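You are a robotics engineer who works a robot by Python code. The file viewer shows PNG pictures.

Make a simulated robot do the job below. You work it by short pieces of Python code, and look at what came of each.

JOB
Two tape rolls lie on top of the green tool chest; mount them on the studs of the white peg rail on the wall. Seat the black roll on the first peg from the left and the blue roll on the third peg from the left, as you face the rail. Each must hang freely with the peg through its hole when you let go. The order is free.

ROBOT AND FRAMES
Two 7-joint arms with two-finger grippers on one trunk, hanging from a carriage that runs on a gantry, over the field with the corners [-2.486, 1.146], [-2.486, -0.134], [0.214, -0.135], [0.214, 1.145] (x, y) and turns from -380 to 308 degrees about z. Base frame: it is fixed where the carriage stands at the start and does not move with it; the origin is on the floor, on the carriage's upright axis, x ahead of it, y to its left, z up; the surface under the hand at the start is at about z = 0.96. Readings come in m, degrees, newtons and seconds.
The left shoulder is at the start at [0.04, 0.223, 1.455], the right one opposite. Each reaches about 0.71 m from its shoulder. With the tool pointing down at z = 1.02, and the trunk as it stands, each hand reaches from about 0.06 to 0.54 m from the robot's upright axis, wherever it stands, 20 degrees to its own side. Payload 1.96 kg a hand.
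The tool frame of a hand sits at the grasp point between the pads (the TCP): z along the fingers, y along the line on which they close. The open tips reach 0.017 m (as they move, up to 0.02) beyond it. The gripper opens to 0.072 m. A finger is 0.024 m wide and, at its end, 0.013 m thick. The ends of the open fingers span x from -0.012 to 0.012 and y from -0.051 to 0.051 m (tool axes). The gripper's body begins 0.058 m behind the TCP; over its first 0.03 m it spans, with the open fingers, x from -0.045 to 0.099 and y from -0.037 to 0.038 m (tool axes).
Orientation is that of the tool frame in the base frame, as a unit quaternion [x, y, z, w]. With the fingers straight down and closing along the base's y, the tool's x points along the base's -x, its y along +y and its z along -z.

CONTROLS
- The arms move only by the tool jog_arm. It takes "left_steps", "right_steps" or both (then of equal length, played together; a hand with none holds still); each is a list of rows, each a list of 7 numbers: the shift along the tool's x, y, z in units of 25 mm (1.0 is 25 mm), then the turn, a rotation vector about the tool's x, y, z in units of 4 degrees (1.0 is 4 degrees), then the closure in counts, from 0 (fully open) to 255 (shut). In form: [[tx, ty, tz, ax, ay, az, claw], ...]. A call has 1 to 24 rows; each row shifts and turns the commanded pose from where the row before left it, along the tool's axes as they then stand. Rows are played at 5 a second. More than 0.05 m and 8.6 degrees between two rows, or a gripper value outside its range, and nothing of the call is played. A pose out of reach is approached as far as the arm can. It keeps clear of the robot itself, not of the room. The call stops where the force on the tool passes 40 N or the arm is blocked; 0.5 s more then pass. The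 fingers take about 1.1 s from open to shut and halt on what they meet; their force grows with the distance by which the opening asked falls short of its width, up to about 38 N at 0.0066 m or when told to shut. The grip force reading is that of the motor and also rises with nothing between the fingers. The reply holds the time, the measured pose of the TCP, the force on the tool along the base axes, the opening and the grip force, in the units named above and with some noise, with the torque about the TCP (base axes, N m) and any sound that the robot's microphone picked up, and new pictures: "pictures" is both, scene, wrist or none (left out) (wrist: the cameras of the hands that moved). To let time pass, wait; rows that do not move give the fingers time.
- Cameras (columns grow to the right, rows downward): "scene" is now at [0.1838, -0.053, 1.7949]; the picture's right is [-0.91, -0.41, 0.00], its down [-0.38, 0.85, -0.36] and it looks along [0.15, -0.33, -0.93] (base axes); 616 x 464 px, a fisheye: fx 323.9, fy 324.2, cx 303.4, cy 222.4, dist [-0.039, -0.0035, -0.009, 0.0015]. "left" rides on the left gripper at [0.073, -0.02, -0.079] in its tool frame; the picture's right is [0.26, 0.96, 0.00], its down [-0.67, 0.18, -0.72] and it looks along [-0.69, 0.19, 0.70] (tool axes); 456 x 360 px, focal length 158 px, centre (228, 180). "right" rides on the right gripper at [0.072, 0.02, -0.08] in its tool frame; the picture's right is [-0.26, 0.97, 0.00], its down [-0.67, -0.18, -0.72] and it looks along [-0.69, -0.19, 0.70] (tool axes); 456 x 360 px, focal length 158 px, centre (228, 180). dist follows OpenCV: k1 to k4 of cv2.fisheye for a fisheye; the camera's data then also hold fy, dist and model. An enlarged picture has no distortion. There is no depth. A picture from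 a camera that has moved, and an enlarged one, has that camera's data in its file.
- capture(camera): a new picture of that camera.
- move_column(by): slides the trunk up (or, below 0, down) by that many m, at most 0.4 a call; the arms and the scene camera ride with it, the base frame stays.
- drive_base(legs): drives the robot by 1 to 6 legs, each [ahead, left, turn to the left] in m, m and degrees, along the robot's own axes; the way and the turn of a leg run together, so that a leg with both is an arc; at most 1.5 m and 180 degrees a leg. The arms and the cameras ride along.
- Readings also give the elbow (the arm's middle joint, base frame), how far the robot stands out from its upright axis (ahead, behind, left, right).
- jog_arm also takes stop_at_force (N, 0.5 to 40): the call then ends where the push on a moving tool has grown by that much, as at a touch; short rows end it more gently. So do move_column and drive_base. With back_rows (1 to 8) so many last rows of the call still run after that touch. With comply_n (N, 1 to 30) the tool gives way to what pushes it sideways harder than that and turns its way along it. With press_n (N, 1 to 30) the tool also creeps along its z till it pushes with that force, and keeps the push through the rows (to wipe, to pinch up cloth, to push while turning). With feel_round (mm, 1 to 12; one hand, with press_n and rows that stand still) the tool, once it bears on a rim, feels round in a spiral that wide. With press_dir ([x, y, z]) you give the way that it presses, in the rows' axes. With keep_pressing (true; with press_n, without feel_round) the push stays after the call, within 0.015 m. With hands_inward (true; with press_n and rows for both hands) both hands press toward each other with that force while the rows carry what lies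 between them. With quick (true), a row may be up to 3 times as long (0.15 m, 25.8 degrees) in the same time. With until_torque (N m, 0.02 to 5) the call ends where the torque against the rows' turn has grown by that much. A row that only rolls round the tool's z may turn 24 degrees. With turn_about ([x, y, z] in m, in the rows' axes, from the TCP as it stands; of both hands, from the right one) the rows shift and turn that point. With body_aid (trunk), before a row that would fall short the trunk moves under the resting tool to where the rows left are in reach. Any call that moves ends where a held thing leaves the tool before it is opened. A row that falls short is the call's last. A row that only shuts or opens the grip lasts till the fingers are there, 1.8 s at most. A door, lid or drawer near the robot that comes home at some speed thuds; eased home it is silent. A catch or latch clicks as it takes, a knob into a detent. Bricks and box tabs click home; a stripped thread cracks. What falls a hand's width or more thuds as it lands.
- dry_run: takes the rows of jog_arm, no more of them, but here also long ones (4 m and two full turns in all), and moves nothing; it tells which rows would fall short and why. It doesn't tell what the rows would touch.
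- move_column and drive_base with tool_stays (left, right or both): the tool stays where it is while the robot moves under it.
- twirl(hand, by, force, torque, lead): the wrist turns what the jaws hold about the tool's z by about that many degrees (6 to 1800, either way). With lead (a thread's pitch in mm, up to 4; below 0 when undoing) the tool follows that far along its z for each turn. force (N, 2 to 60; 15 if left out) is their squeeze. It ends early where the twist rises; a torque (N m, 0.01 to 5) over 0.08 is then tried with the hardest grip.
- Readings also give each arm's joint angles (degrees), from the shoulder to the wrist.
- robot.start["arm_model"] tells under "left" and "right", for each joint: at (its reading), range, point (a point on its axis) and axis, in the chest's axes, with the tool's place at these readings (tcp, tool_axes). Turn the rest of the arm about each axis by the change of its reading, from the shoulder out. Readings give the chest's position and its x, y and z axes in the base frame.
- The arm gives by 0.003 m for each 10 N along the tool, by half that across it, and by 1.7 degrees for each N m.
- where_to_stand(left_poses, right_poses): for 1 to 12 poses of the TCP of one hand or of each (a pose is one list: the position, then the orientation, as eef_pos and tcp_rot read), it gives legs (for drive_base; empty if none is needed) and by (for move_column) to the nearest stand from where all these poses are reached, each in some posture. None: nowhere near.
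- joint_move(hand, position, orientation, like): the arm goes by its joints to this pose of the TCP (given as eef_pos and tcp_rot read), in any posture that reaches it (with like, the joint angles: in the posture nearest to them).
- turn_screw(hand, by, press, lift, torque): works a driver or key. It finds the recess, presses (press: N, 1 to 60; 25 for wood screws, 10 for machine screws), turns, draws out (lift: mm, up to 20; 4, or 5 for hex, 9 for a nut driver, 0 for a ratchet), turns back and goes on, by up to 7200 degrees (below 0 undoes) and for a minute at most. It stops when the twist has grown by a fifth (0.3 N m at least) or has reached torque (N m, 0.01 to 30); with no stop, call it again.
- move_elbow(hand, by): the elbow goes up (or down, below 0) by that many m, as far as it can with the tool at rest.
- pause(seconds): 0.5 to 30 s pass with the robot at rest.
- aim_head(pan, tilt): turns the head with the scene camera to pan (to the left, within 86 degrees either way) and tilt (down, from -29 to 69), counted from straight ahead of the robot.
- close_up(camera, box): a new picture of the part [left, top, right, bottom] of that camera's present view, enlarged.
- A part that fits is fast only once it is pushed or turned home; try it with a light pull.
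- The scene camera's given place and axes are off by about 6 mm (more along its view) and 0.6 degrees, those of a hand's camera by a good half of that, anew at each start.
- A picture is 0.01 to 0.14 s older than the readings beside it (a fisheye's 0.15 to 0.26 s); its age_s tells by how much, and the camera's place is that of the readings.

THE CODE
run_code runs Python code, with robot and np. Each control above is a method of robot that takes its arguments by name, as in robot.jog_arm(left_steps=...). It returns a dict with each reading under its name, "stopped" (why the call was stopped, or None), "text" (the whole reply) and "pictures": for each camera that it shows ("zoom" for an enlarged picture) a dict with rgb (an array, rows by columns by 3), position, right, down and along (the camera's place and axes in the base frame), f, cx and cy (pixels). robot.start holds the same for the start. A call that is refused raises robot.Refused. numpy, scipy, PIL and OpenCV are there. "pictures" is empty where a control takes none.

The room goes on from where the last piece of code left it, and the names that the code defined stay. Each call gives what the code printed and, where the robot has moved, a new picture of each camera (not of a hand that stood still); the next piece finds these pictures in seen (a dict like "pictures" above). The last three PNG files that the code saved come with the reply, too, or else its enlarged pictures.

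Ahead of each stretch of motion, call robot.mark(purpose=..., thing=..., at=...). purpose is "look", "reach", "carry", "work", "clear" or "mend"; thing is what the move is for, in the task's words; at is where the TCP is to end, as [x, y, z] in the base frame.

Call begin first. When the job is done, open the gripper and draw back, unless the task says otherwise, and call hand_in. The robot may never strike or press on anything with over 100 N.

Request:
begin()

```text
The code runs in /workdir/runs/start0.
clock: 0.0
left_eef_pos: [0.3112, -0.0045, 1.513]
left_tcp_rot: [0.0, 1.0, 0.0, 0.001]
left_ft_force: [0.4, 0.0, 0.1]
left_ft_torque: [0.01, 0.0, 0.01]
left_gripper_width: 0.072
left_gripper_force: 0.0
left_joint angles: [164.4, -7.1, 54.9, 82.3, 51.4, -78.8, 3.8]
left_elbow: [0.1223, 0.1662, 1.6975]
right_eef_pos: [0.3246, -0.4099, 1.5182]
right_tcp_rot: [0.001, 1.0, 0.0, 0.001]
right_ft_force: [0.1, 0.1, -0.1]
right_ft_torque: [0.02, 0.04, -0.01]
right_gripper_width: 0.072
right_gripper_force: 0.1
right_joint angles: [167.2, 3.0, -47.3, 86.7, -44.6, -79.5, -2.8]
right_elbow: [0.1147, -0.258, 1.7035]
trunk travel left (down, up): [-0.778, 0.062]
robot x, y, heading: [-0.0019, -0.0014, 0.4]
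stands out: [0.369, 0.094, 0.28, 0.462]
chest position: [0.0002, 0.0001, 1.4562]
chest axes: [[1.0, 0.0, 0.0], [0.0, 1.0, 0.0], [0.0, 0.0, 1.0]]
head pan, tilt: [-65.7, 68.8]
at 0 s; pictures: scene, right, left
```

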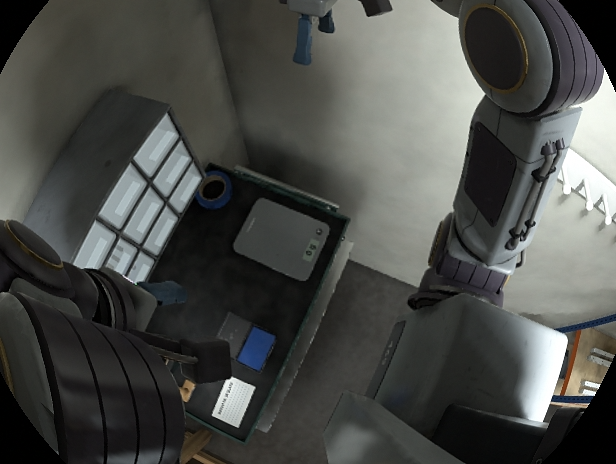

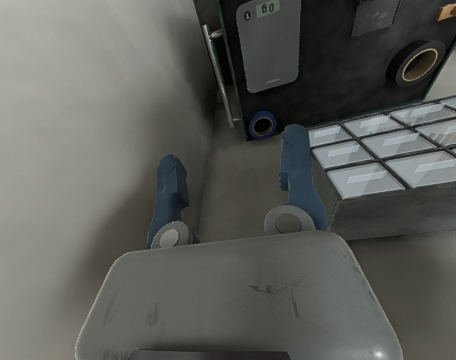

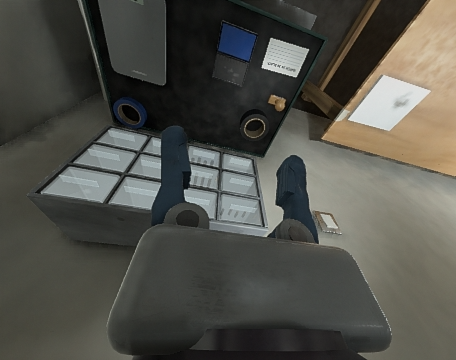

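```python
s=robot.start
for k,v in s.items():
    if k not in('pictures','text'): print(k,v)
for c,p in s['pictures'].items():
    print(c,{k:(v if k!='rgb' else v.shape) for k,v in p.items()})
import os; print(os.listdir('.'))
```

```text
stopped None
clock 0.0
left_eef_pos [0.3112, -0.0045, 1.513]
left_tcp_rot [0.0, 1.0, 0.0, 0.001]
left_ft_force [0.4, 0.0, 0.1]
left_ft_torque [0.01, 0.0, 0.01]
left_gripper_width 0.072
left_gripper_force 0.0
left_joint angles [164.4, -7.1, 54.9, 82.3, 51.4, -78.8, 3.8]
left_elbow [0.1223, 0.1662, 1.6975]
right_eef_pos [0.3246, -0.4099, 1.5182]
right_tcp_rot [0.001, 1.0, 0.0, 0.001]
right_ft_force [0.1, 0.1, -0.1]
right_ft_torque [0.02, 0.04, -0.01]
right_gripper_width 0.072
right_gripper_force 0.1
right_joint angles [167.2, 3.0, -47.3, 86.7, -44.6, -79.5, -2.8]
right_elbow [0.1147, -0.258, 1.7035]
trunk travel left (down, up) [-0.778, 0.062]
robot x, y, heading [-0.0019, -0.0014, 0.4]
stands out [0.369, 0.094, 0.28, 0.462]
chest position [0.0002, 0.0001, 1.4562]
chest axes [[1.0, 0.0, 0.0], [0.0, 1.0, 0.0], [0.0, 0.0, 1.0]]
head pan, tilt [-65.7, 68.8]
arm_model {'left': {'at': [164.37, -7.09, 54.87, 82.26, 51.41, -78.79, 3.84], 'range': [[-66.0, 170.0], [-23.0, 147.0], [-147.0, 147.0], [2.0, 144.0], [-84.0, 84.0], [-115.0, 115.0], [-172.0, 172.0]], 'point': [[0.04, 0.1579, 0.0], [0.04, 0.2227, 0.0], [0.0609, 0.213, 0.0747], [0.1243, 0.168, 0.242], [0.2436, 0.0002, 0.2445], [0.3115, -0.0044, 0.231], [0.3115, -0.0044, 0.176]], 'axis': [[0.0, -1.0, 0.0], [-0.963, 0.0, 0.2695], [-0.2674, 0.1235, -0.9556], [0.8067, 0.5711, -0.1519], [0.194, -0.0131, 0.9809], [-0.067, -0.9978, 0.0], [0.0, 0.0, 1.0]], 'slides': [False, False, False, False, False, False, False], 'tcp': [0.3115, -0.0044, 0.058], 'tool_axes': [[-1.0, -0.0001, 0.0], [-0.0001, 1.0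, 0.0], [0.0, 0.0, -1.0]]}, 'right': {'at': [167.25, 2.97, -47.31, 86.67, -44.63, -79.49, -2.8], 'range': [[-66.0, 170.0], [-23.0, 147.0], [-147.0, 147.0], [2.0, 144.0], [-84.0, 84.0], [-115.0, 115.0], [-172.0, 172.0]], 'point': [[0.04, -0.1579, 0.0], [0.04, -0.2227, 0.0], [0.0572, -0.2267, 0.0762], [0.1156, -0.2566, 0.2487], [0.2562, -0.4069, 0.2495], [0.3244, -0.4102, 0.2368], [0.3244, -0.4102, 0.1818]], 'axis': [[0.0, -1.0, 0.0], [0.9753, 0.0, -0.2208], [0.2205, -0.0518, 0.974], [0.7247, 0.6771, -0.128], [-0.1821, 0.009, -0.9832], [-0.0488, -0.9988, -0.0001], [0.0, 0.0001, -1.0]], 'slides': [False, False, False, False, False, False, False], 'tcp': [0.3244, -0.4102, 0.0638], 'tool_axes': [[-1.0, -0.0001, 0.0], [-0.0001, 1.0, 0.0001], [0.0, 0.0001, -1.0]]}}
scene {'position': array([ 0.1838, -0.053 ,  1.7949]), 'right': array([-0.9117, -0.4109,  0.    ]), 'down': array([-0.383 ,  0.8497, -0.3624]), 'along': array([ 0.1489, -0.3303, -0.932 ]), 'f': 323.9, 'cx': 303.4, 'cy': 222.4, 'fy': 324.2, 'dist': array([-0.039 , -0.0035, -0.009 ,  0.0015]), 'model': 'fisheye', 'age_s': 0.229, 'rgb': (464, 616, 3)}
right {'position': array([ 0.2537, -0.3904,  1.5994]), 'right': array([ 2.622e-01,  9.650e-01, -4.000e-04]), 'down': array([ 0.6739, -0.1828,  0.7158]), 'along': array([ 0.6907, -0.188 , -0.6983]), 'f': 157.6, 'cx': 228.0, 'cy': 180.0, 'age_s': 0.023, 'rgb': (360, 456, 3)}
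left {'position': array([ 0.2379, -0.0219,  1.5925]), 'right': array([-0.2629,  0.9648,  0.0016]), 'down': array([0.6739, 0.1824, 0.7159]), 'along': array([ 0.6905,  0.1893, -0.6982]), 'f': 157.6, 'cx': 228.0, 'cy': 180.0, 'age_s': 0.031, 'rgb': (360, 456, 3)}
['now.json', '.link', '.new', '.mark', '.shown', 'printed.txt', 'pics']
at 0 s; pictures: none, as the robot has not moved
```

```python
import cv2
from PIL import Image
from scipy.spatial.transform import Rotation as R
def ray(p,u,v):
    x=(u-p['cx'])/p['f']; y=(v-p['cy'])/p.get('fy',p['f'])
    if p.get('model')=='fisheye':
        K=np.array([[p['f'],0,p['cx']],[0,p['fy'],p['cy']],[0,0,1.]])
        td=np.hypot(x,y); th=td; k=p['dist']
        for _ in range(30):
            th=td/(1+k[0]*th**2+k[1]*th**4+k[2]*th**6+k[3]*th**8)
        d=np.array([x/max(td,1e-9)*np.sin(th),y/max(td,1e-9)*np.sin(th),np.cos(th)])
    else:
        d=np.array([x,y,1.]); d/=np.linalg.norm(d)
    w=d[0]*np.array(p['right'])+d[1]*np.array(p['down'])+d[2]*np.array(p['along'])
    return np.array(p['position']),w/np.linalg.norm(w)
def proj(p,X):
    d=np.array(X,float)-np.array(p['position'])
    x,y,z=d@p['right'],d@p['down'],d@p['along']
    if p.get('model')=='fisheye':
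        r=np.hypot(x,y); th=np.arctan2(r,z); k=p['dist']
        td=th*(1+k[0]*th**2+k[1]*th**4+k[2]*th**6+k[3]*th**8)
        return np.array([p['cx']+p['f']*td*x/r,p['cy']+p['fy']*td*y/r])
    return np.array([p['cx']+p['f']*x/z,p['cy']+p.get('fy',p['f'])*y/z])
def onplane(p,u,v,ax,val):
    o,d=ray(p,u,v); return o+d*(val-o[ax])/d[ax]
def tri(rays):
    A=np.zeros((3,3));b=np.zeros(3)
    for o,d in rays:
        M=np.eye(3)-np.outer(d,d);A+=M;b+=M@o
    X=np.linalg.solve(A,b)
    return X,[float(np.linalg.norm(np.cross(X-o,d))) for o,d in rays]
def save(p,name,sc=1):
    im=Image.fromarray(p['rgb'] if isinstance(p,dict) else p)
    if sc!=1: im=im.resize((int(im.width*sc),int(im.height*sc)),Image.LANCZOS)
    im.save(name)
def zoom(cam,box):
    r=robot.close_up(camera=cam,box=box); return r['pictures']['zoom']
np.set_printoptions(precision=4,suppress=True)
P0=s['pictures']
z_blue_s=zoom('scene',[175,150,255,230])
z_blue_r=zoom('right',[232,95,292,155])
z_blk_l=zoom('left',[225,90,295,160])
for z in (z_blue_s,z_blue_r,z_blk_l): print({k:(v if k!='rgb' else v.shape) for k,v in z.items()})
```

```text
{'position': array([ 0.1838, -0.053 ,  1.7949]), 'right': array([-0.9117, -0.4109,  0.    ]), 'down': array([-0.383 ,  0.8497, -0.3624]), 'along': array([ 0.1489, -0.3303, -0.932 ]), 'f': 2202.5, 'cx': 947.4, 'cy': 547.4, 'age_s': 0.229, 'rgb': (616, 616, 3)}
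{'position': array([ 0.2537, -0.3904,  1.5994]), 'right': array([ 0.2622,  0.965 , -0.0004]), 'down': array([ 0.6739, -0.1828,  0.7158]), 'along': array([ 0.6907, -0.188 , -0.6983]), 'f': 945.7, 'cx': 24.0, 'cy': 510.0, 'age_s': 0.023, 'rgb': (360, 456, 3)}
{'position': array([ 0.2379, -0.0219,  1.5925]), 'right': array([-0.2629,  0.9648,  0.0016]), 'down': array([0.6739, 0.1824, 0.7159]), 'along': array([ 0.6905,  0.1893, -0.6982]), 'f': 810.6, 'cx': 63.4, 'cy': 462.9, 'age_s': 0.031, 'rgb': (360, 456, 3)}
at 0 s; pictures: 002_zoom.png, 003_zoom.png, 004_zoom.png
```

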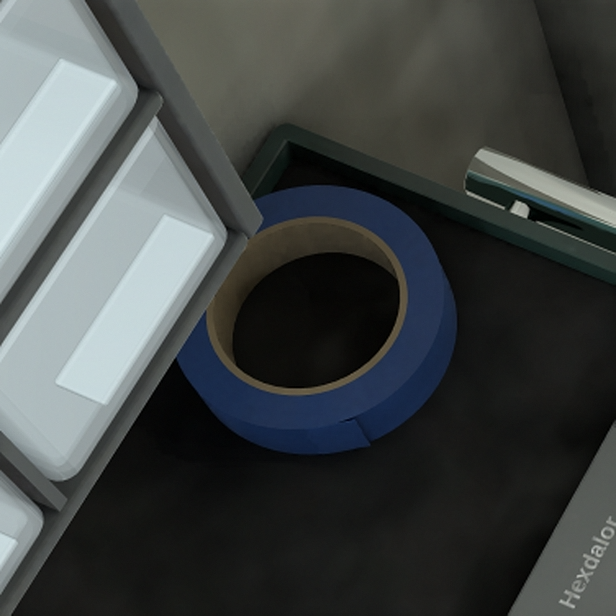

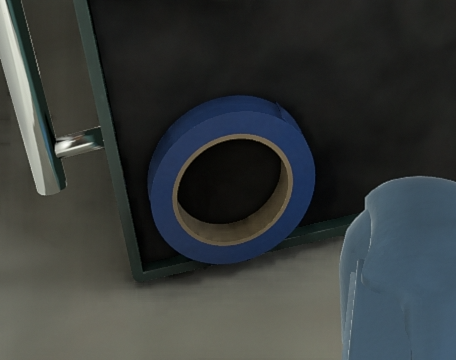

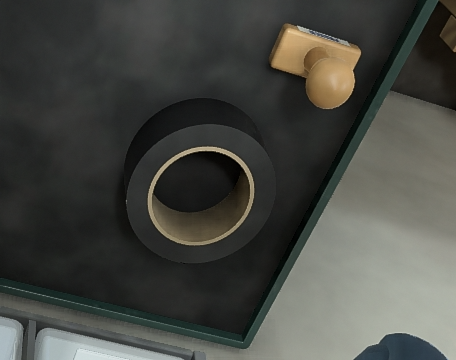

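```python
z_blue_l=zoom('left',[100,82,160,142])
z_blk_r=zoom('right',[376,22,456,102])
z_cab_s=zoom('scene',[0,60,260,320])
```

```text
at 0 s; pictures: 005_zoom.png, 006_zoom.png, 007_zoom.png
```

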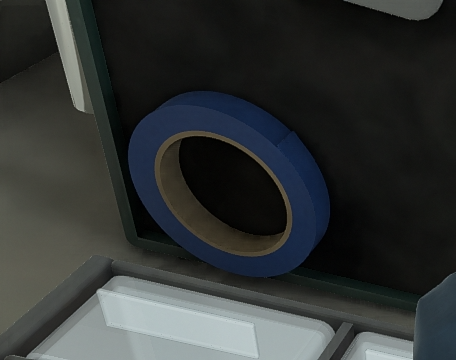

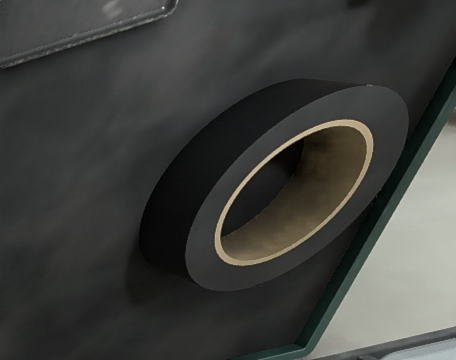

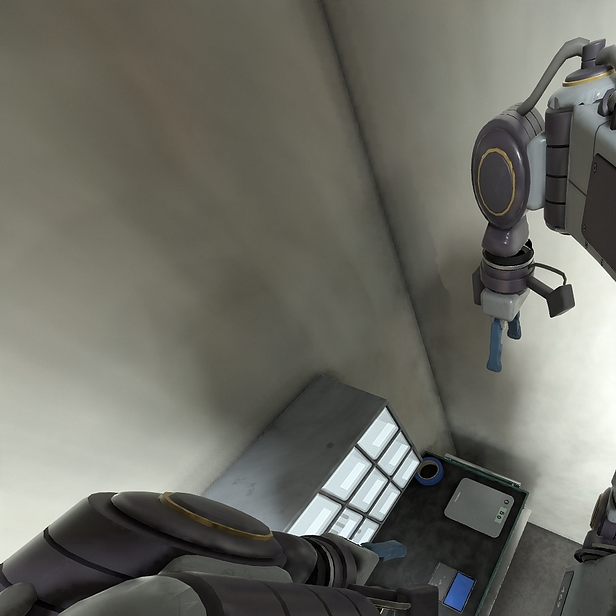

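```python
save(P0['scene'],'a.png',2);save(P0['left'],'b.png',2.5);save(P0['right'],'c.png',2.5)
```

```text
at 0 s; pictures: a.png, b.png, c.png
```

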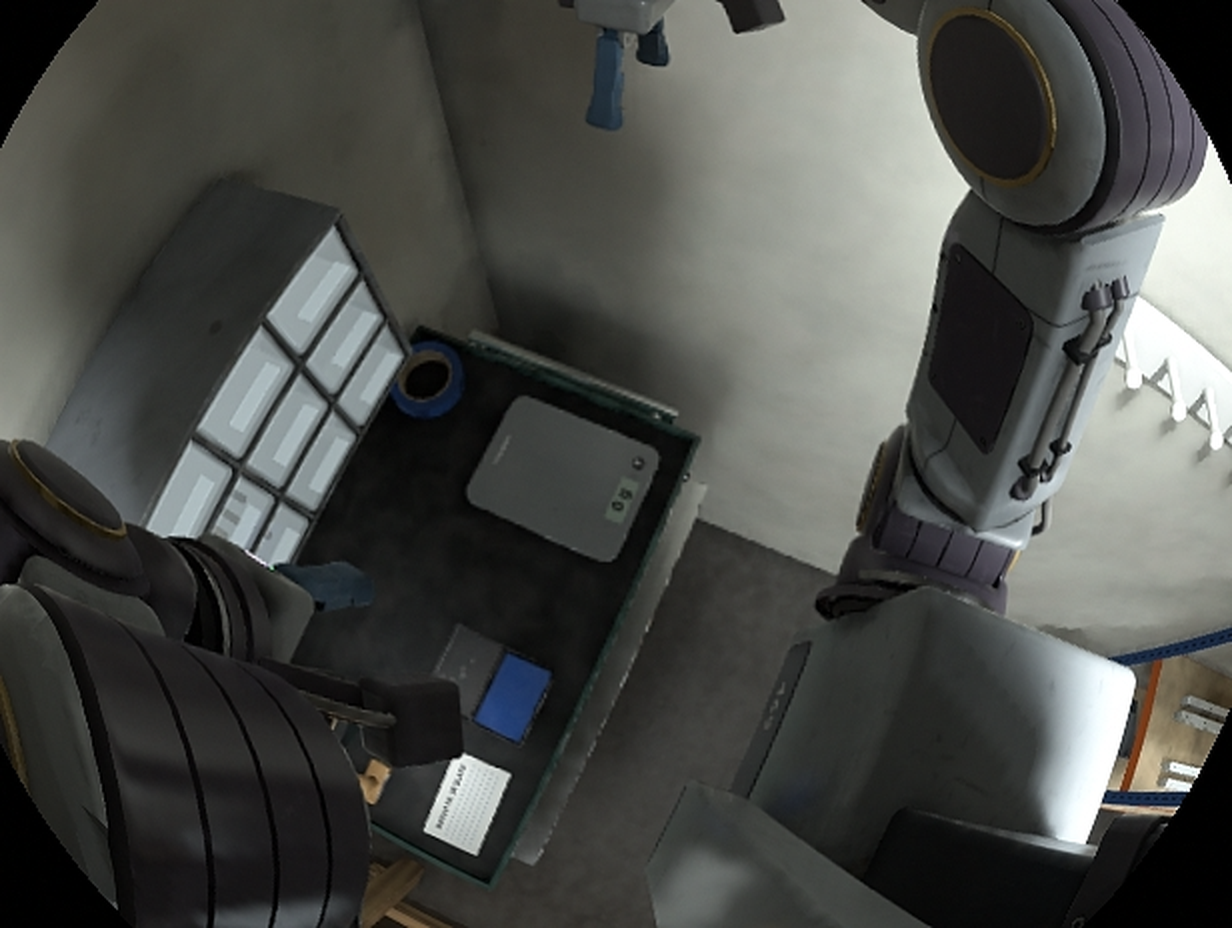

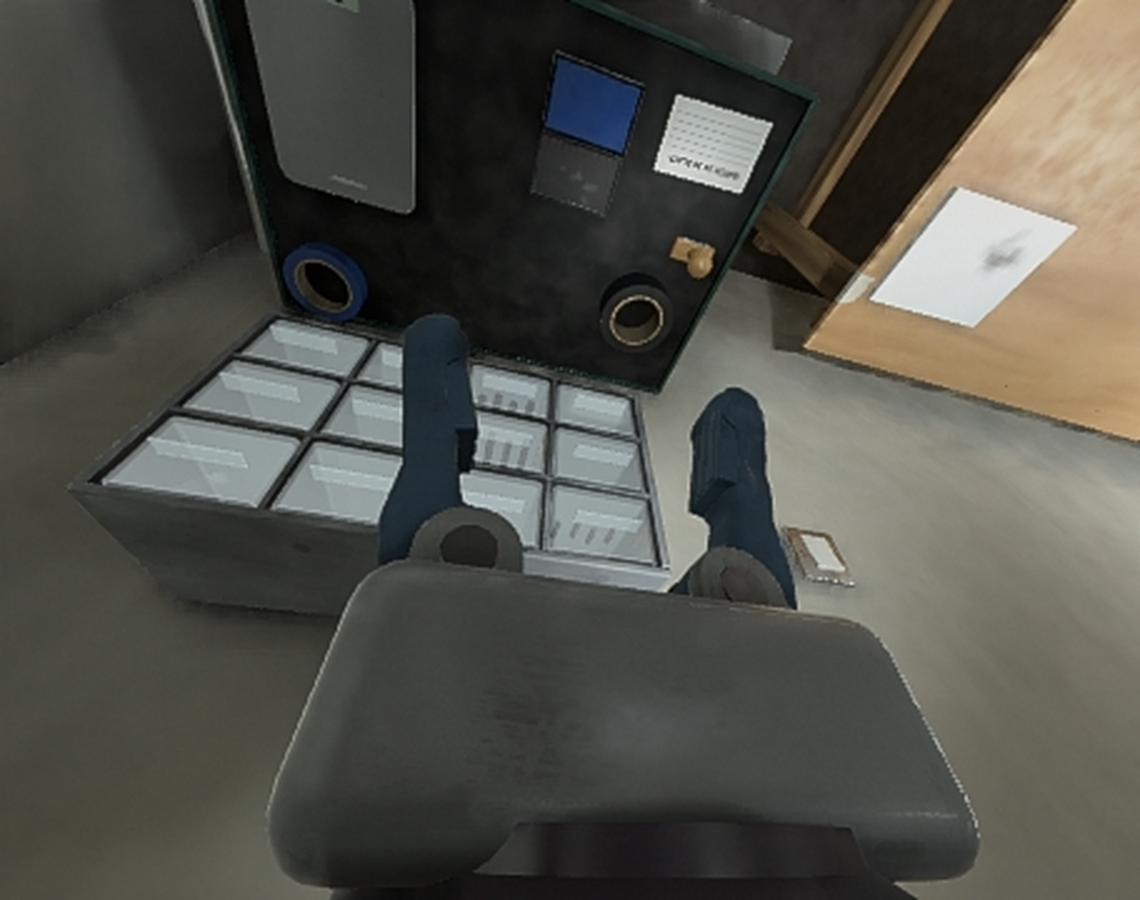

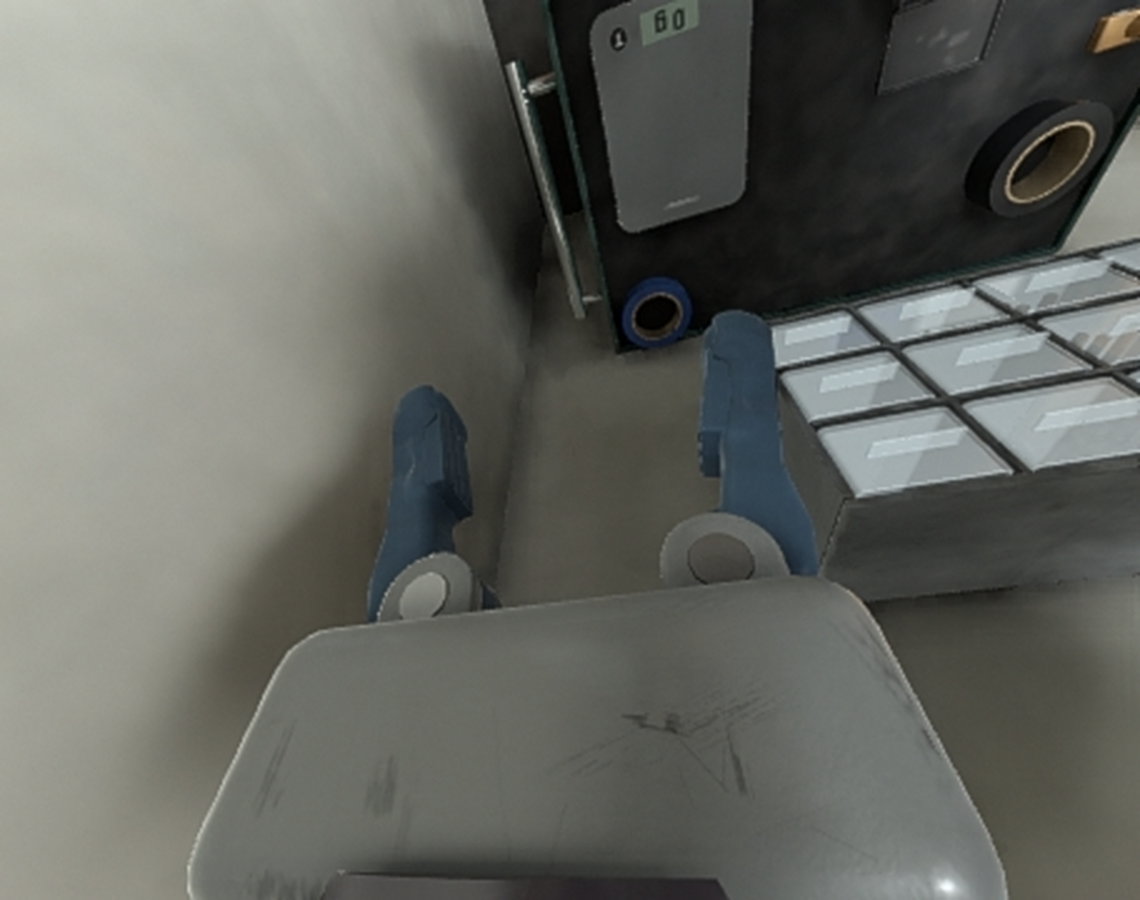

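```python
S,L,Rr=P0['scene'],P0['left'],P0['right']
def rs(u,v): return ray(S,u/2,v/2)
def rl(u,v): return ray(L,u/2.5,v/2.5)
def rr(u,v): return ray(Rr,u/2.5,v/2.5)
print('blue',tri([ray(z_blue_s,307,306),ray(z_blue_r,233,190),ray(z_blue_l,224,194)]))
print('black',tri([ray(z_blk_l,201,196),ray(z_blk_r,295,192)]))
print('cab top front right',tri([rs(338,211),rl(72,488),rr(850,498)]))
print('cab bot front right',tri([rs(412,350),rl(277,315)]))
print('cab top back right',tri([rs(232,180),rl(175,597)]))
print('chest back right',tri([rs(420,327),rr(617,352),ray(z_blue_l,130,246)]))
print('chest back left',tri([rl(660,392),rr(1060,250)]))
print('chest front left',tri([rs(492,886),rl(818,97)]))
print('chest front right',onplane(S,350,218,2,0.97))
print('scale',tri([rs(468,497),rl(412,210),rr(742,200)]))
print('floor/wall', onplane(S,350,259,2,0),onplane(S,417,287,2,0))
from scipy.optimize import least_squares
def tanmask(p):
    im=p['rgb'].astype(float); return im
```

```text
blue (array([ 0.6036, -0.3326,  0.9658]), [0.004090218950827589, 0.001123815774838419, 0.004402880408623007])
black (array([0.5101, 0.1662, 0.9932]), [8.347946388982514e-05, 8.347946388987793e-05])
cab top front right (array([ 0.5059, -0.2679,  1.4414]), [0.006371188103926953, 0.004041511737391126, 0.0029147054538468512])
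cab bot front right (array([ 0.5426, -0.295 ,  1.1553]), [0.0013635061065561966, 0.0013635061065561415])
cab top back right (array([ 0.6636, -0.2744,  1.439 ]), [0.0016564422232162996, 0.0016564422232164062])
chest back right (array([ 0.6683, -0.4116,  0.9473]), [0.003328456780769578, 0.001961543504856454, 0.0014745999249515492])
chest back left (array([0.6651, 0.2852, 0.9491]), [0.0014068631178671838, 0.0014068631178671997])
chest front left (array([0.2017, 0.2565, 1.0005]), [0.002056929039295185, 0.002056929039295204])
chest front right [ 0.2033 -0.4103  0.97  ]
scale (array([ 0.4584, -0.1976,  0.9593]), [0.0036365336148090565, 0.005985886910731287, 0.0047448061465194405])
floor/wall [ 0.1327 -0.5933  0.    ] [-0.3023 -0.5928  0.    ]
at 0 s; pictures: none, as the robot has not moved
```

```python
z_rail0=zoom('scene',[545,135,616,235])
print({k:(v if k!='rgb' else v.shape) for k,v in z_rail0.items()})
for uv in [(570,150),(567,190),(589,205),(608,220)]:
    print(uv,onplane(S,*uv,1,-0.59),onplane(S,*uv,1,-0.50))
```

```text
{'position': array([ 0.1838, -0.053 ,  1.7949]), 'right': array([-0.9117, -0.4109,  0.    ]), 'down': array([-0.383 ,  0.8497, -0.3624]), 'along': array([ 0.1489, -0.3303, -0.932 ]), 'f': 791.5, 'cx': -761.5, 'cy': 474.4, 'age_s': 0.229, 'rgb': (616, 616, 3)}
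(570, 150) [-0.2134 -0.59    1.3918] [-0.1468 -0.5     1.4593]
(567, 190) [-0.3023 -0.59    1.2743] [-0.2208 -0.5     1.3616]
(589, 205) [-0.3987 -0.59    1.2775] [-0.3011 -0.5     1.3642]
(608, 220) [-0.5015 -0.59    1.2783] [-0.3867 -0.5     1.3649]
at 0 s; pictures: 008_zoom.png
```

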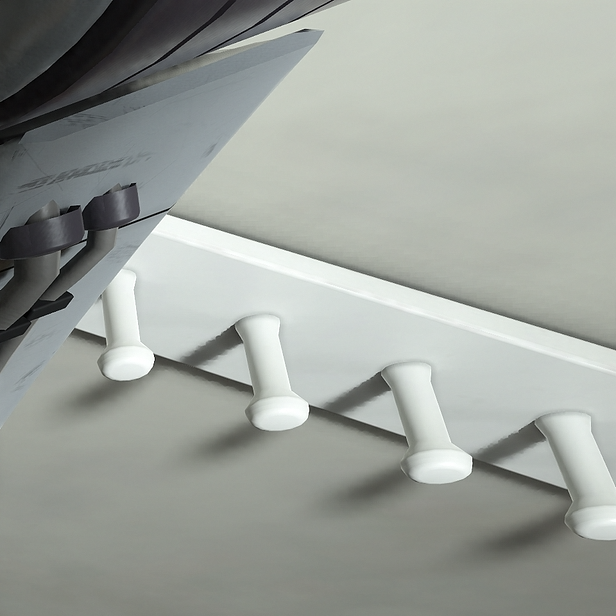

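```python
zc_l=zoom('left',[20,100,160,220])
zc_l2=zoom('left',[170,135,290,245])
zc_r=zoom('right',[300,90,456,215])
```

```text
at 0 s; pictures: 009_zoom.png, 010_zoom.png, 011_zoom.png
```

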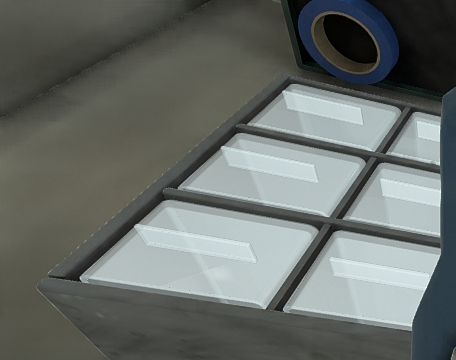

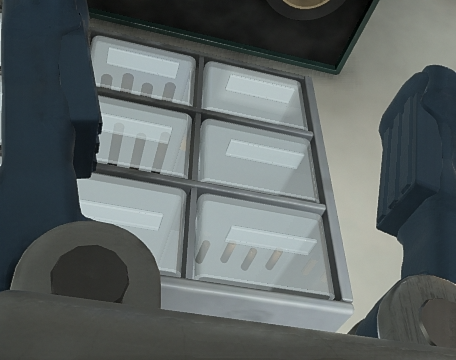

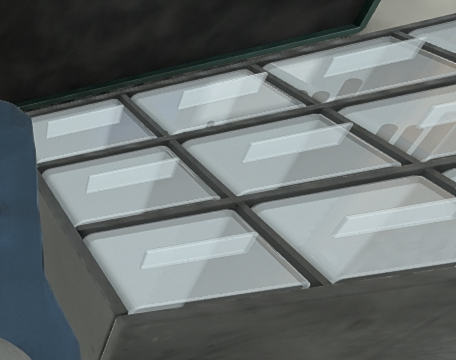

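```python
print('top front right',tri([ray(zc_l,38,286),ray(zc_r,116,318)]))
print('grid upper',tri([ray(zc_l,331,223),ray(zc_r,232,201)]))
print('grid lower',tri([ray(zc_l,376,156),ray(zc_r,168,139)]))
print('grid bottom',tri([ray(zc_l,409,105),ray(zc_r,121,93)]))
for xf in (0.52,0.53):
  print(xf,'BFR',onplane(zc_l,281,73,0,xf),'BFL',onplane(zc_l2,311,74,0,xf),'TFL',onplane(zc_l2,353,310,0,xf),'TFR',onplane(zc_l,38,286,0,xf))
print('chest corner BL',tri([ray(zc_l2,338,71),ray(zc_r,362,29),ray(z_blk_l,247,345),ray(z_blk_r,310,355)]))
print('chest corner BR',tri([ray(z_blue_l,130,243),ray(z_blue_r,137,280)]),tri([ray(z_blue_l,130,243),ray(z_blue_r,137,280),ray(z_blue_s,284,130)]))
# circle fits
def circ_res(c,r,obs):
    out=[]
    for p,pts in obs:
        for u,v in pts:
            X=onplane(p,u,v,2,c[2]); out.append(np.hypot(*(X-c)[:2])-r)
    return np.array(out)
blue_core=[(z_blue_r,[(173,200),(243,134),(294,178),(222,246),(192,157),(276,225)]),(z_blue_l,[(155,165),(190,131),(292,222),(257,256),(257,158),(190,228)])]
blk_core=[(z_blk_l,[(148,200),(205,146),(254,190),(196,246)]),(z_blk_r,[(215,243),(236,265),(352,120),(374,142),(270,160),(320,224)])]
for nm,obs,c0 in (('blue',blue_core,[.6,-.33,.97]),('black',blk_core,[.51,.166,.99])):
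    f=least_squares(lambda x:circ_res(x[:3],x[3],obs),c0+[.04]); print(nm,f.x,np.abs(f.fun).max())
```

```text
top front right (array([ 0.5031, -0.2704,  1.4407]), [0.0012006311600560222, 0.0012006311600561066])
grid upper (array([ 0.5065, -0.1658,  1.3629]), [0.0018651644279384138, 0.0018651644279384242])
grid lower (array([ 0.506 , -0.165 ,  1.2872]), [0.001973734879490375, 0.0019737348794902866])
grid bottom (array([ 0.5047, -0.1646,  1.2125]), [0.0022406479376707623, 0.002240647937670825])
0.52 BFR [ 0.52   -0.2861  1.1812] BFL [0.52   0.148  1.1817] TFL [0.52   0.1444 1.4332] TFR [ 0.52   -0.2868  1.4296]
0.53 BFR [ 0.53   -0.2955  1.1667] BFL [0.53   0.1541 1.1671] TFL [0.53   0.1503 1.4276] TFR [ 0.53   -0.2962  1.4238]
chest corner BL (array([0.6661, 0.2835, 0.9496]), [0.002617309466009417, 0.00019878441677022562, 0.0008847798214928761, 0.0032936282808911643])
chest corner BR (array([ 0.6692, -0.4116,  0.9451]), [0.002578034086650243, 0.0025780340866502914]) (array([ 0.6694, -0.4122,  0.9464]), [0.0035607430380171353, 0.0018537786206854743, 0.0023222949377994673])
blue [ 0.6049 -0.3308  0.9633  0.0421] 0.004250319561444983
black [0.5137 0.1675 0.9905 0.0415] 0.0033154319040180694
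at 0 s; pictures: none, as the robot has not moved
```

```python
for uv in [(795,650),(738,790),(650,870),(688,785)]:
    print(uv,[onplane(S,uv[0]/2,uv[1]/2,2,z) for z in (1.5,1.3,1.1)])
print('stamp knob',[onplane(z_blk_l,330,83,2,z) for z in (0.99,1.01,1.03)],'base',[onplane(z_blk_l,u,v,2,0.965) for u,v in((270,65),(285,25),(361,48),(348,88))])
AM=s['arm_model']
def fk(h,q):
    m=AM[h];T=np.eye(4);pts=[];axs=[]
    for i in range(7):
        p=np.array(m['point'][i]);a=np.array(m['axis'][i]);a=a/np.linalg.norm(a)
        pts.append(T[:3,:3]@p+T[:3,3]);axs.append(T[:3,:3]@a)
        Rm=R.from_rotvec(a*np.radians(q[i]-m['at'][i])).as_matrix()
        A=np.eye(4);A[:3,:3]=Rm;A[:3,3]=p-Rm@p;T=T@A
    return T[:3,:3]@np.array(m['tcp'])+T[:3,3],T[:3,:3]@np.array(m['tool_axes']).T,np.array(pts),np.array(axs)
def ik(h,p,Rm,q0,w=0.0003):
    m=AM[h];lo,hi=np.array(m['range']).T
    def f(q):
        t,Rt,_,_=fk(h,q)
        return np.r_[(t-p)*10,R.from_matrix(Rt@Rm.T).as_rotvec()*2,w*(q-q0)]
    r=least_squares(f,np.clip(q0,lo+.1,hi-.1),bounds=(lo,hi))
    return r.x,np.linalg.norm(r.fun[:3])/10,np.degrees(np.linalg.norm(r.fun[3:6])/2)
Rdown=R.from_quat([0,1,0,0])
Rz=lambda d:R.from_euler('z',d,degrees=True)
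gR=Rz(-45)*Rdown; gL=Rz(55)*Rdown
pR=np.array([0.570,-0.365,0.97]); pL=np.array([0.485,0.205,0.98])
print(robot.where_to_stand(left_poses=[list(pL)+list(gL.as_quat()),list(pL+[0,0,.07])+list(gL.as_quat())],right_poses=[list(pR)+list(gR.as_quat()),list(pR+[0,0,.07])+list(gR.as_quat())])['text'])
```

```text
(795, 650) [array([ 0.1094, -0.1004,  1.5   ]), array([ 0.0589, -0.1325,  1.3   ]), array([ 0.0084, -0.1646,  1.1   ])]
(738, 790) [array([ 0.1082, -0.0295,  1.5   ]), array([ 0.0569, -0.0135,  1.3   ]), array([0.0056, 0.0025, 1.1   ])]
(650, 870) [array([0.1287, 0.0218, 1.5   ]), array([0.0914, 0.0725, 1.3   ]), array([0.054 , 0.1232, 1.1   ])]
(688, 785) [array([ 0.1307, -0.0237,  1.5   ]), array([ 0.0948, -0.0038,  1.3   ]), array([0.0588, 0.0161, 1.1   ])]
stamp knob [array([0.406 , 0.2237, 0.99  ]), array([0.4004, 0.2155, 1.01  ]), array([0.3948, 0.2074, 1.03  ])] base [array([0.413 , 0.1848, 0.965 ]), array([0.3852, 0.1832, 0.965 ]), array([0.3848, 0.2436, 0.965 ]), array([0.4127, 0.2487, 0.965 ])]
legs: [[0.15, 0.0, 0.0]]
by: -0.2
at 0 s; pictures: scene
```

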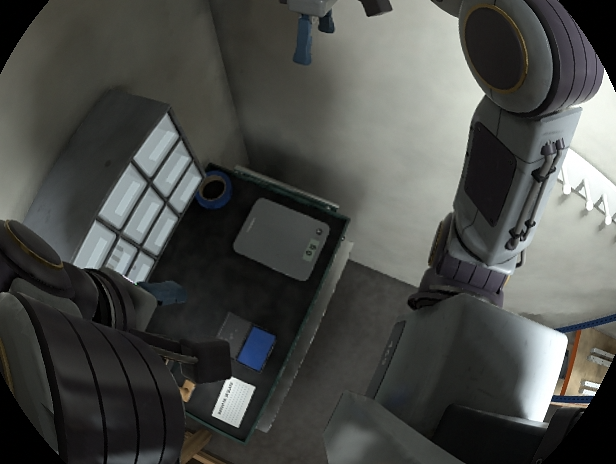

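```python
from scipy.spatial.transform import Slerp
def sim(h,chest,head,poses,q0,n=8):
    # poses: list of (pos,Rot) in base frame; follows them with least joint change
    Rb=Rz(head);q=np.array(q0,float)
    t,Rt,_,_=fk(h,q);cur=(Rb.apply(t)+chest,Rb*R.from_matrix(Rt));out=[]
    for p,r in poses:
        sl=Slerp([0,1],R.concatenate([cur[1],r]))
        for a in np.linspace(0,1,n+1)[1:]:
            pp=cur[0]+(p-cur[0])*a
            q,e,er=ik(h,Rb.inv().apply(pp-chest),(Rb.inv()*sl(a)).as_matrix(),q)
        cur=(p,r);pts=Rb.apply(fk(h,q)[2])+chest
        out.append((q.round(0),round(e,4),round(er,1),pts[3].round(3),pts[4].round(3)))
    return out
for ch in ([.1,-.03,1.256],[.1,-.03,1.18],[.1,-.03,1.12],[.15,0,1.256]):
    print(ch)
    for h,p,g in(('left',pL,gL),('right',pR,gR)):
        print(' ',h,sim(h,np.array(ch),0,[(p,g)],s[h+'_joint angles'],16)[-1])
```

```text
[0.1, -0.03, 1.256]
  left (array([120.,  29.,  33., 105.,  44., -15.,  34.]), np.float64(0.0), np.float64(0.0), array([0.355, 0.307, 1.353]), array([0.468, 0.198, 1.22 ]))
  right (array([113.,   7., -19.,  74., -18., -38.,  43.]), np.float64(0.0), np.float64(0.0), array([ 0.388, -0.294,  1.332]), array([ 0.527, -0.363,  1.197]))
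[0.1, -0.03, 1.18]
  left (array([133.,  31.,  35., 109.,  51., -25.,  34.]), np.float64(0.0), np.float64(0.0), array([0.326, 0.313, 1.32 ]), array([0.458, 0.194, 1.216]))
  right (array([125.,   6., -21.,  79., -20., -46.,  43.]), np.float64(0.0), np.float64(0.0), array([ 0.367, -0.288,  1.306]), array([ 0.521, -0.363,  1.192]))
[0.1, -0.03, 1.12]
  left (array([142.,  30.,  36., 108.,  56., -34.,  32.]), np.float64(0.0), np.float64(0.0), array([0.302, 0.31 , 1.289]), array([0.449, 0.19 , 1.21 ]))
  right (array([133.,   5., -21.,  79., -20., -53.,  43.]), np.float64(0.0), np.float64(0.0), array([ 0.347, -0.287,  1.277]), array([ 0.514, -0.363,  1.185]))
[0.15, 0, 1.256]
  left (array([122.,  30.,  36., 119.,  46.,  -8.,  44.]), np.float64(0.0), np.float64(0.0), array([0.402, 0.337, 1.36 ]), array([0.476, 0.203, 1.222]))
  right (array([118.,   8., -25.,  88., -21., -30.,  37.]), np.float64(0.0), np.float64(0.0), array([ 0.428, -0.271,  1.354]), array([ 0.536, -0.36 ,  1.203]))
at 0 s; pictures: none, as the robot has not moved
```

```python
robot.mark(purpose='look',thing='tape rolls on the green tool chest',at=s['right_eef_pos'])
r=robot.aim_head(pan=0,tilt=50); S1=r['pictures']['scene']
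robot.mark(purpose='reach',thing='tape rolls on the green tool chest',at=[0.425,-0.48,1.25])
r=robot.drive_base(legs=[[0.10,-0.07,0]]); print(r['text']); S2=r['pictures']['scene']
```

```text
clock: 3.2
left_eef_pos: [0.4119, -0.0745, 1.5133]
left_tcp_rot: [0.0, 1.0, 0.0, 0.001]
left_ft_force: [1.1, 0.0, 0.4]
left_ft_torque: [0.01, 0.04, -0.01]
left_gripper_width: 0.072
left_gripper_force: 0.0
left_joint angles: [164.4, -7.1, 54.9, 82.3, 51.4, -78.8, 3.8]
left_elbow: [0.2251, 0.1018, 1.6983]
right_eef_pos: [0.4257, -0.4795, 1.5188]
right_tcp_rot: [0.001, 1.0, 0.0, 0.001]
right_ft_force: [0.5, 0.2, -0.3]
right_ft_torque: [-0.04, 0.0, 0.01]
right_gripper_width: 0.072
right_gripper_force: 0.0
right_joint angles: [167.2, 3.0, -47.3, 86.7, -44.6, -79.5, -2.8]
right_elbow: [0.216, -0.3253, 1.7047]
trunk travel left (down, up): [-0.778, 0.062]
robot x, y, heading: [0.0946, -0.0693, 0.1]
stands out: [0.369, 0.094, 0.28, 0.462]
chest position: [0.1006, -0.0683, 1.4551]
chest axes: [[1.0, 0.0, 0.0], [0.0, 1.0, 0.0], [0.0, 0.0, 1.0]]
head pan, tilt: [-0.1, 50.0]
at 3 s; pictures: scene, right, left
```

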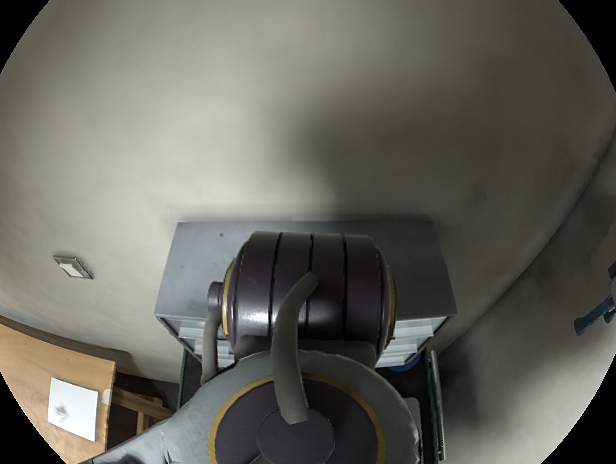

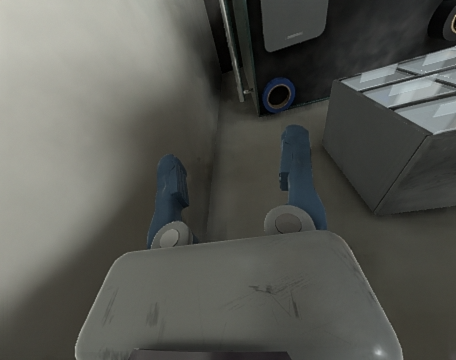

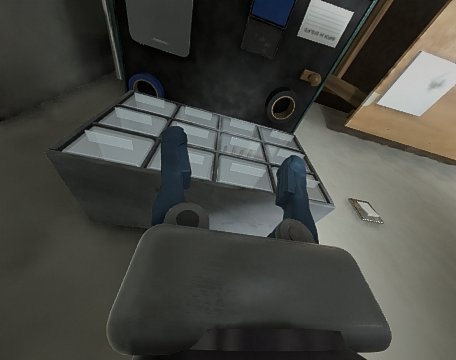

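```python
P2=dict(seen)
print('handle',tri([ray(zc_l,135,226),ray(zc_r,147,250)]),tri([ray(zc_l,148,246),ray(zc_r,141,268)]))
st=r
grip={'left':0,'right':0}
def pose(h,r=None):
    r=r or st; return np.array(r[h+'_eef_pos']),R.from_quat(r[h+'_tcp_rot'])
def claw(w): return float(np.clip(255*(1-w/0.072),0,255))
def bez(P,t):
    P=[np.array(p,float) for p in P]
    while len(P)>1: P=[a+(b-a)*t for a,b in zip(P[:-1],P[1:])]
    return P[0]
def rows_from(h,poses,claws):
    p,Rc=pose(h);out=[]
    for (pn,Rn),c in zip(poses,claws):
        out.append([float(x) for x in np.r_[Rc.inv().apply(pn-p)/0.025,(Rc.inv()*Rn).as_rotvec(degrees=True)/4,c]])
        p,Rc=pn,Rn
    return out
def path(h,ctrl,Rend=None,n=10,c=None,rspan=(0,1)):
    p,Rc=pose(h);Rend=Rc if Rend is None else Rend
    c=grip[h] if c is None else c
    sl=Slerp([0,1],R.concatenate([Rc,Rend]))
    u=np.linspace(0,1,n+1)[1:];t=0.3*u+0.7*(1-np.cos(np.pi*u))/2
    poses=[(bez([p]+list(ctrl),a),sl(float(np.clip((a-rspan[0])/(rspan[1]-rspan[0]),0,1)))) for a in t]
    return rows_from(h,poses,[c]*n)
def show(r):
    print('stopped',r['stopped'],'t',r['clock'],'chest',r.get('chest position'),r.get('robot x, y, heading'))
    for h in('left','right'):
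        print(h,r[h+'_eef_pos'],r[h+'_tcp_rot'],'F',r[h+'_ft_force'],'T',r[h+'_ft_torque'],'w',r[h+'_gripper_width'],r[h+'_gripper_force'],'q',r[h+'_joint angles'],'el',r[h+'_elbow'])
def jog(left=None,right=None,**kw):
    global st
    a={}
    if left: a['left_steps']=left;grip['left']=left[-1][6]
    if right: a['right_steps']=right;grip['right']=right[-1][6]
    st=robot.jog_arm(**a,**kw);show(st);return st
gL=Rz(37)*Rdown; gR=Rz(-45)*Rdown
rowsL=path('left',[[0.39,0.10,1.45],[0.42,0.23,1.35]],gL,13)
rowsR=path('right',[[0.49,-0.41,1.33]],gR,13)
print(robot.dry_run(left_steps=rowsL,right_steps=rowsR)['text'])
ch=np.array(st['chest position'])
print(sim('left',ch,0,[(np.array([.42,.23,1.35]),gL),(pL+[0,0,.25],gL)],st['left_joint angles']))
print(sim('right',ch,0,[(np.array([.49,-.41,1.33]),gR),(pR+[0,0,.25],gR)],st['right_joint angles']))
```

```text
handle (array([ 0.4864, -0.2425,  1.4073]), [0.002362856137764662, 0.0023628561377645294]) (array([ 0.5021, -0.2423,  1.4078]), [0.002246251624418684, 0.0022462516244181833])
every row is in reach
[(array([163.,  42.,  24., 122.,  62., -37.,   6.]), np.float64(0.0), np.float64(0.0), array([0.223, 0.322, 1.639]), array([0.384, 0.209, 1.579])), (array([132.,  34.,  27., 107.,  47., -22.,  10.]), np.float64(0.0), np.float64(0.0), array([0.323, 0.289, 1.586]), array([0.461, 0.193, 1.467]))]
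[(array([147.,  -2., -31., 103., -25., -45.,  38.]), np.float64(0.0), np.float64(0.0), array([ 0.302, -0.298,  1.661]), array([ 0.441, -0.404,  1.552])), (array([122.,   1., -19.,  81., -21., -41.,  48.]), np.float64(0.0), np.float64(0.0), array([ 0.375, -0.303,  1.572]), array([ 0.525, -0.367,  1.446]))]
at 3 s; pictures: scene
```

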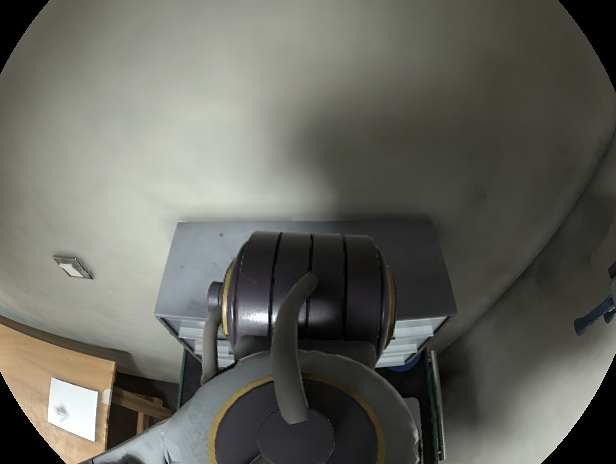

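```python
robot.mark(purpose='reach',thing='black roll (left hand) and blue roll (right hand)',at=[0.43,0.23,1.10])
rowsL=path('left',[[0.37,0.10,1.46],[0.43,0.23,1.35]],gL,14,claw(0.044))
rowsR=path('right',[[0.50,-0.41,1.34]],gR,14,claw(0.042))
jog(rowsL,rowsR)
if not st['stopped']:
    st=robot.move_column(by=-0.25);show(st)
```

```text
stopped None t 6.5 chest [0.101, -0.0685, 1.4552] [0.095, -0.0695, 0.1]
left [0.4295, 0.2312, 1.3498] [-0.316, 0.949, 0.001, 0.001] F [-0.1, 0.5, 0.4] T [-0.01, 0.0, 0.02] w 0.0438 0.0 q [156.5, 46.8, 32.7, 118.1, 70.6, -34.5, 2.4] el [0.2336, 0.3329, 1.6199]
right [0.5, -0.4091, 1.3386] [0.383, 0.924, -0.001, -0.003] F [0.6, 0.0, 0.3] T [-0.02, 0.0, 0.0] w 0.0421 0.0 q [147.5, -0.4, -29.0, 99.9, -23.8, -49.0, 38.4] el [0.3005, -0.3055, 1.6647]
stopped None t 10.0 chest [0.1025, -0.0697, 1.2054] [0.095, -0.0695, 0.1]
left [0.4316, 0.232, 1.1009] [-0.316, 0.949, 0.001, 0.002] F [0.5, 1.1, -1.0] T [0.05, 0.02, -0.02] w 0.0438 0.1 q [156.9, 46.4, 32.2, 118.2, 70.1, -34.6, 2.5] el [0.2395, 0.3364, 1.3706]
right [0.4994, -0.4104, 1.0914] [0.383, 0.924, -0.001, -0.004] F [0.1, 0.4, -0.5] T [-0.01, 0.02, 0.0] w 0.0421 0.0 q [147.4, -0.8, -29.5, 100.1, -24.6, -48.8, 38.8] el [0.3036, -0.3029, 1.416]
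at 10 s; pictures: scene, right, left
```

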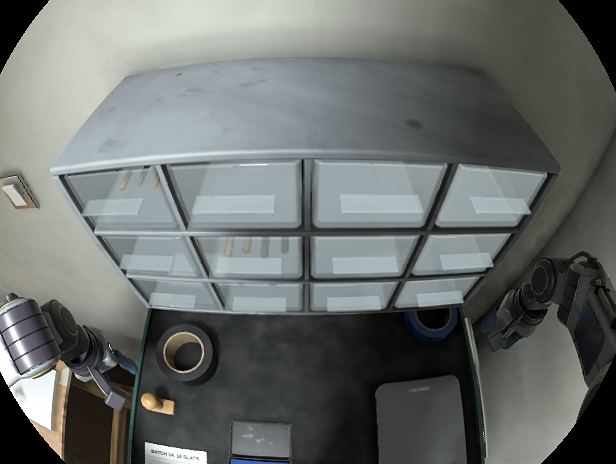

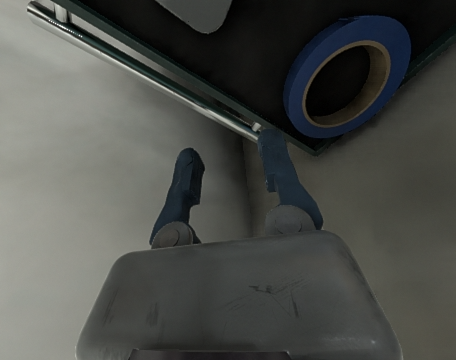

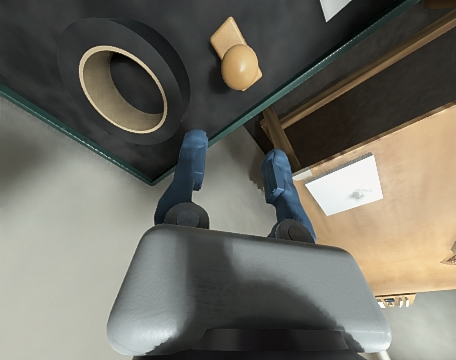

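```python
P3=dict(seen)
zb3=zoom('right',[270,5,425,150]); zk3=zoom('left',[45,5,205,155]); zk3s=zoom('scene',[135,315,235,425]); zb3s=zoom('scene',[395,290,470,355])
from scipy.ndimage import map_coordinates,gaussian_filter
def cpts(c,r,n=72,ax=(0,0,1)):
    ax=np.array(ax,float);ax/=np.linalg.norm(ax)
    e1=np.cross(ax,[1,0,0]);e1/=np.linalg.norm(e1);e2=np.cross(ax,e1)
    a=np.linspace(0,2*np.pi,n,endpoint=False)
    return np.array(c)+r*(np.outer(np.cos(a),e1)+np.outer(np.sin(a),e2))
def core_contour(p,near):
    im=p['rgb'].astype(float);t=(im[...,0]-im[...,2])/(im.sum(2)+30)
    m=(gaussian_filter(t,.7)>0.045).astype(np.uint8)
    cs,_=cv2.findContours(m,cv2.RETR_EXTERNAL,cv2.CHAIN_APPROX_NONE)
    uv=proj(p,near);cs=[c for c in cs if len(c)>120]
    c=min(cs,key=lambda c:np.linalg.norm(c[:,0].mean(0)-uv))
    hull=cv2.convexHull(c)[:,0].astype(float)+0.5
    return hull
def overlay(p,circs,name=None):
    im=p['rgb'].copy()
    for P in circs:
        for X in P:
            u,v=proj(p,X)-.5;cv2.circle(im,(int(round(u)),int(round(v))),1,(255,0,0),-1)
    if name: save(im,name)
    return im
fits={}
for nm,views,c0 in(('blue',[zb3,z_blue_r,z_blue_l],[.604,-.331,.965]),('black',[zk3,z_blk_l,z_blk_r,zk3s],[.512,.167,.99])):
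    obs=[(p,core_contour(p,c0)) for p in views]
    for sub in (obs[:2],obs):
        f=least_squares(lambda x:circ_res(x[:3],x[3],sub),c0+[.04],loss='soft_l1',f_scale=.001);print(nm,len(sub),f.x,np.abs(f.fun).mean())
        fits.setdefault(nm,f.x)
    for o in obs:
        f=least_squares(lambda x:circ_res(x[:3],.041,[o]),c0,loss='soft_l1',f_scale=.001);print('  single r=.041',f.x,np.abs(f.fun).mean())
overlay(zb3,[cpts(fits['blue'][:3],fits['blue'][3])],'a.png');overlay(zk3,[cpts(fits['black'][:3],fits['black'][3])],'b.png');save(zk3s,'c.png')
```

```text
blue 2 [ 0.5926 -0.3317  0.9907  0.0398] 0.001349205655346526
blue 3 [ 0.6031 -0.33    0.9723  0.0424] 0.0028189298597792144
  single r=.041 [ 0.5978 -0.33    0.9838] 6.874780828122419e-05
  single r=.041 [ 0.5998 -0.3335  0.9768] 5.131365937476697e-05
  single r=.041 [ 0.5983 -0.3282  0.9694] 0.00013586105990697904
black 2 [0.4952 0.1552 1.0164 0.0389] 0.002978242043676384
black 4 [0.5015 0.1537 1.0063 0.041 ] 0.002920388494799345
  single r=.041 [0.501  0.1529 1.0054] 8.5033042750334e-05
  single r=.041 [0.4984 0.1574 1.0232] 0.0001427676302975496
  single r=.041 [0.5013 0.1399 1.0208] 0.0002581406327410001
  single r=.041 [0.5008 0.1543 1.0026] 0.0004141930147016455
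at 10 s; pictures: a.png, b.png, c.png
```

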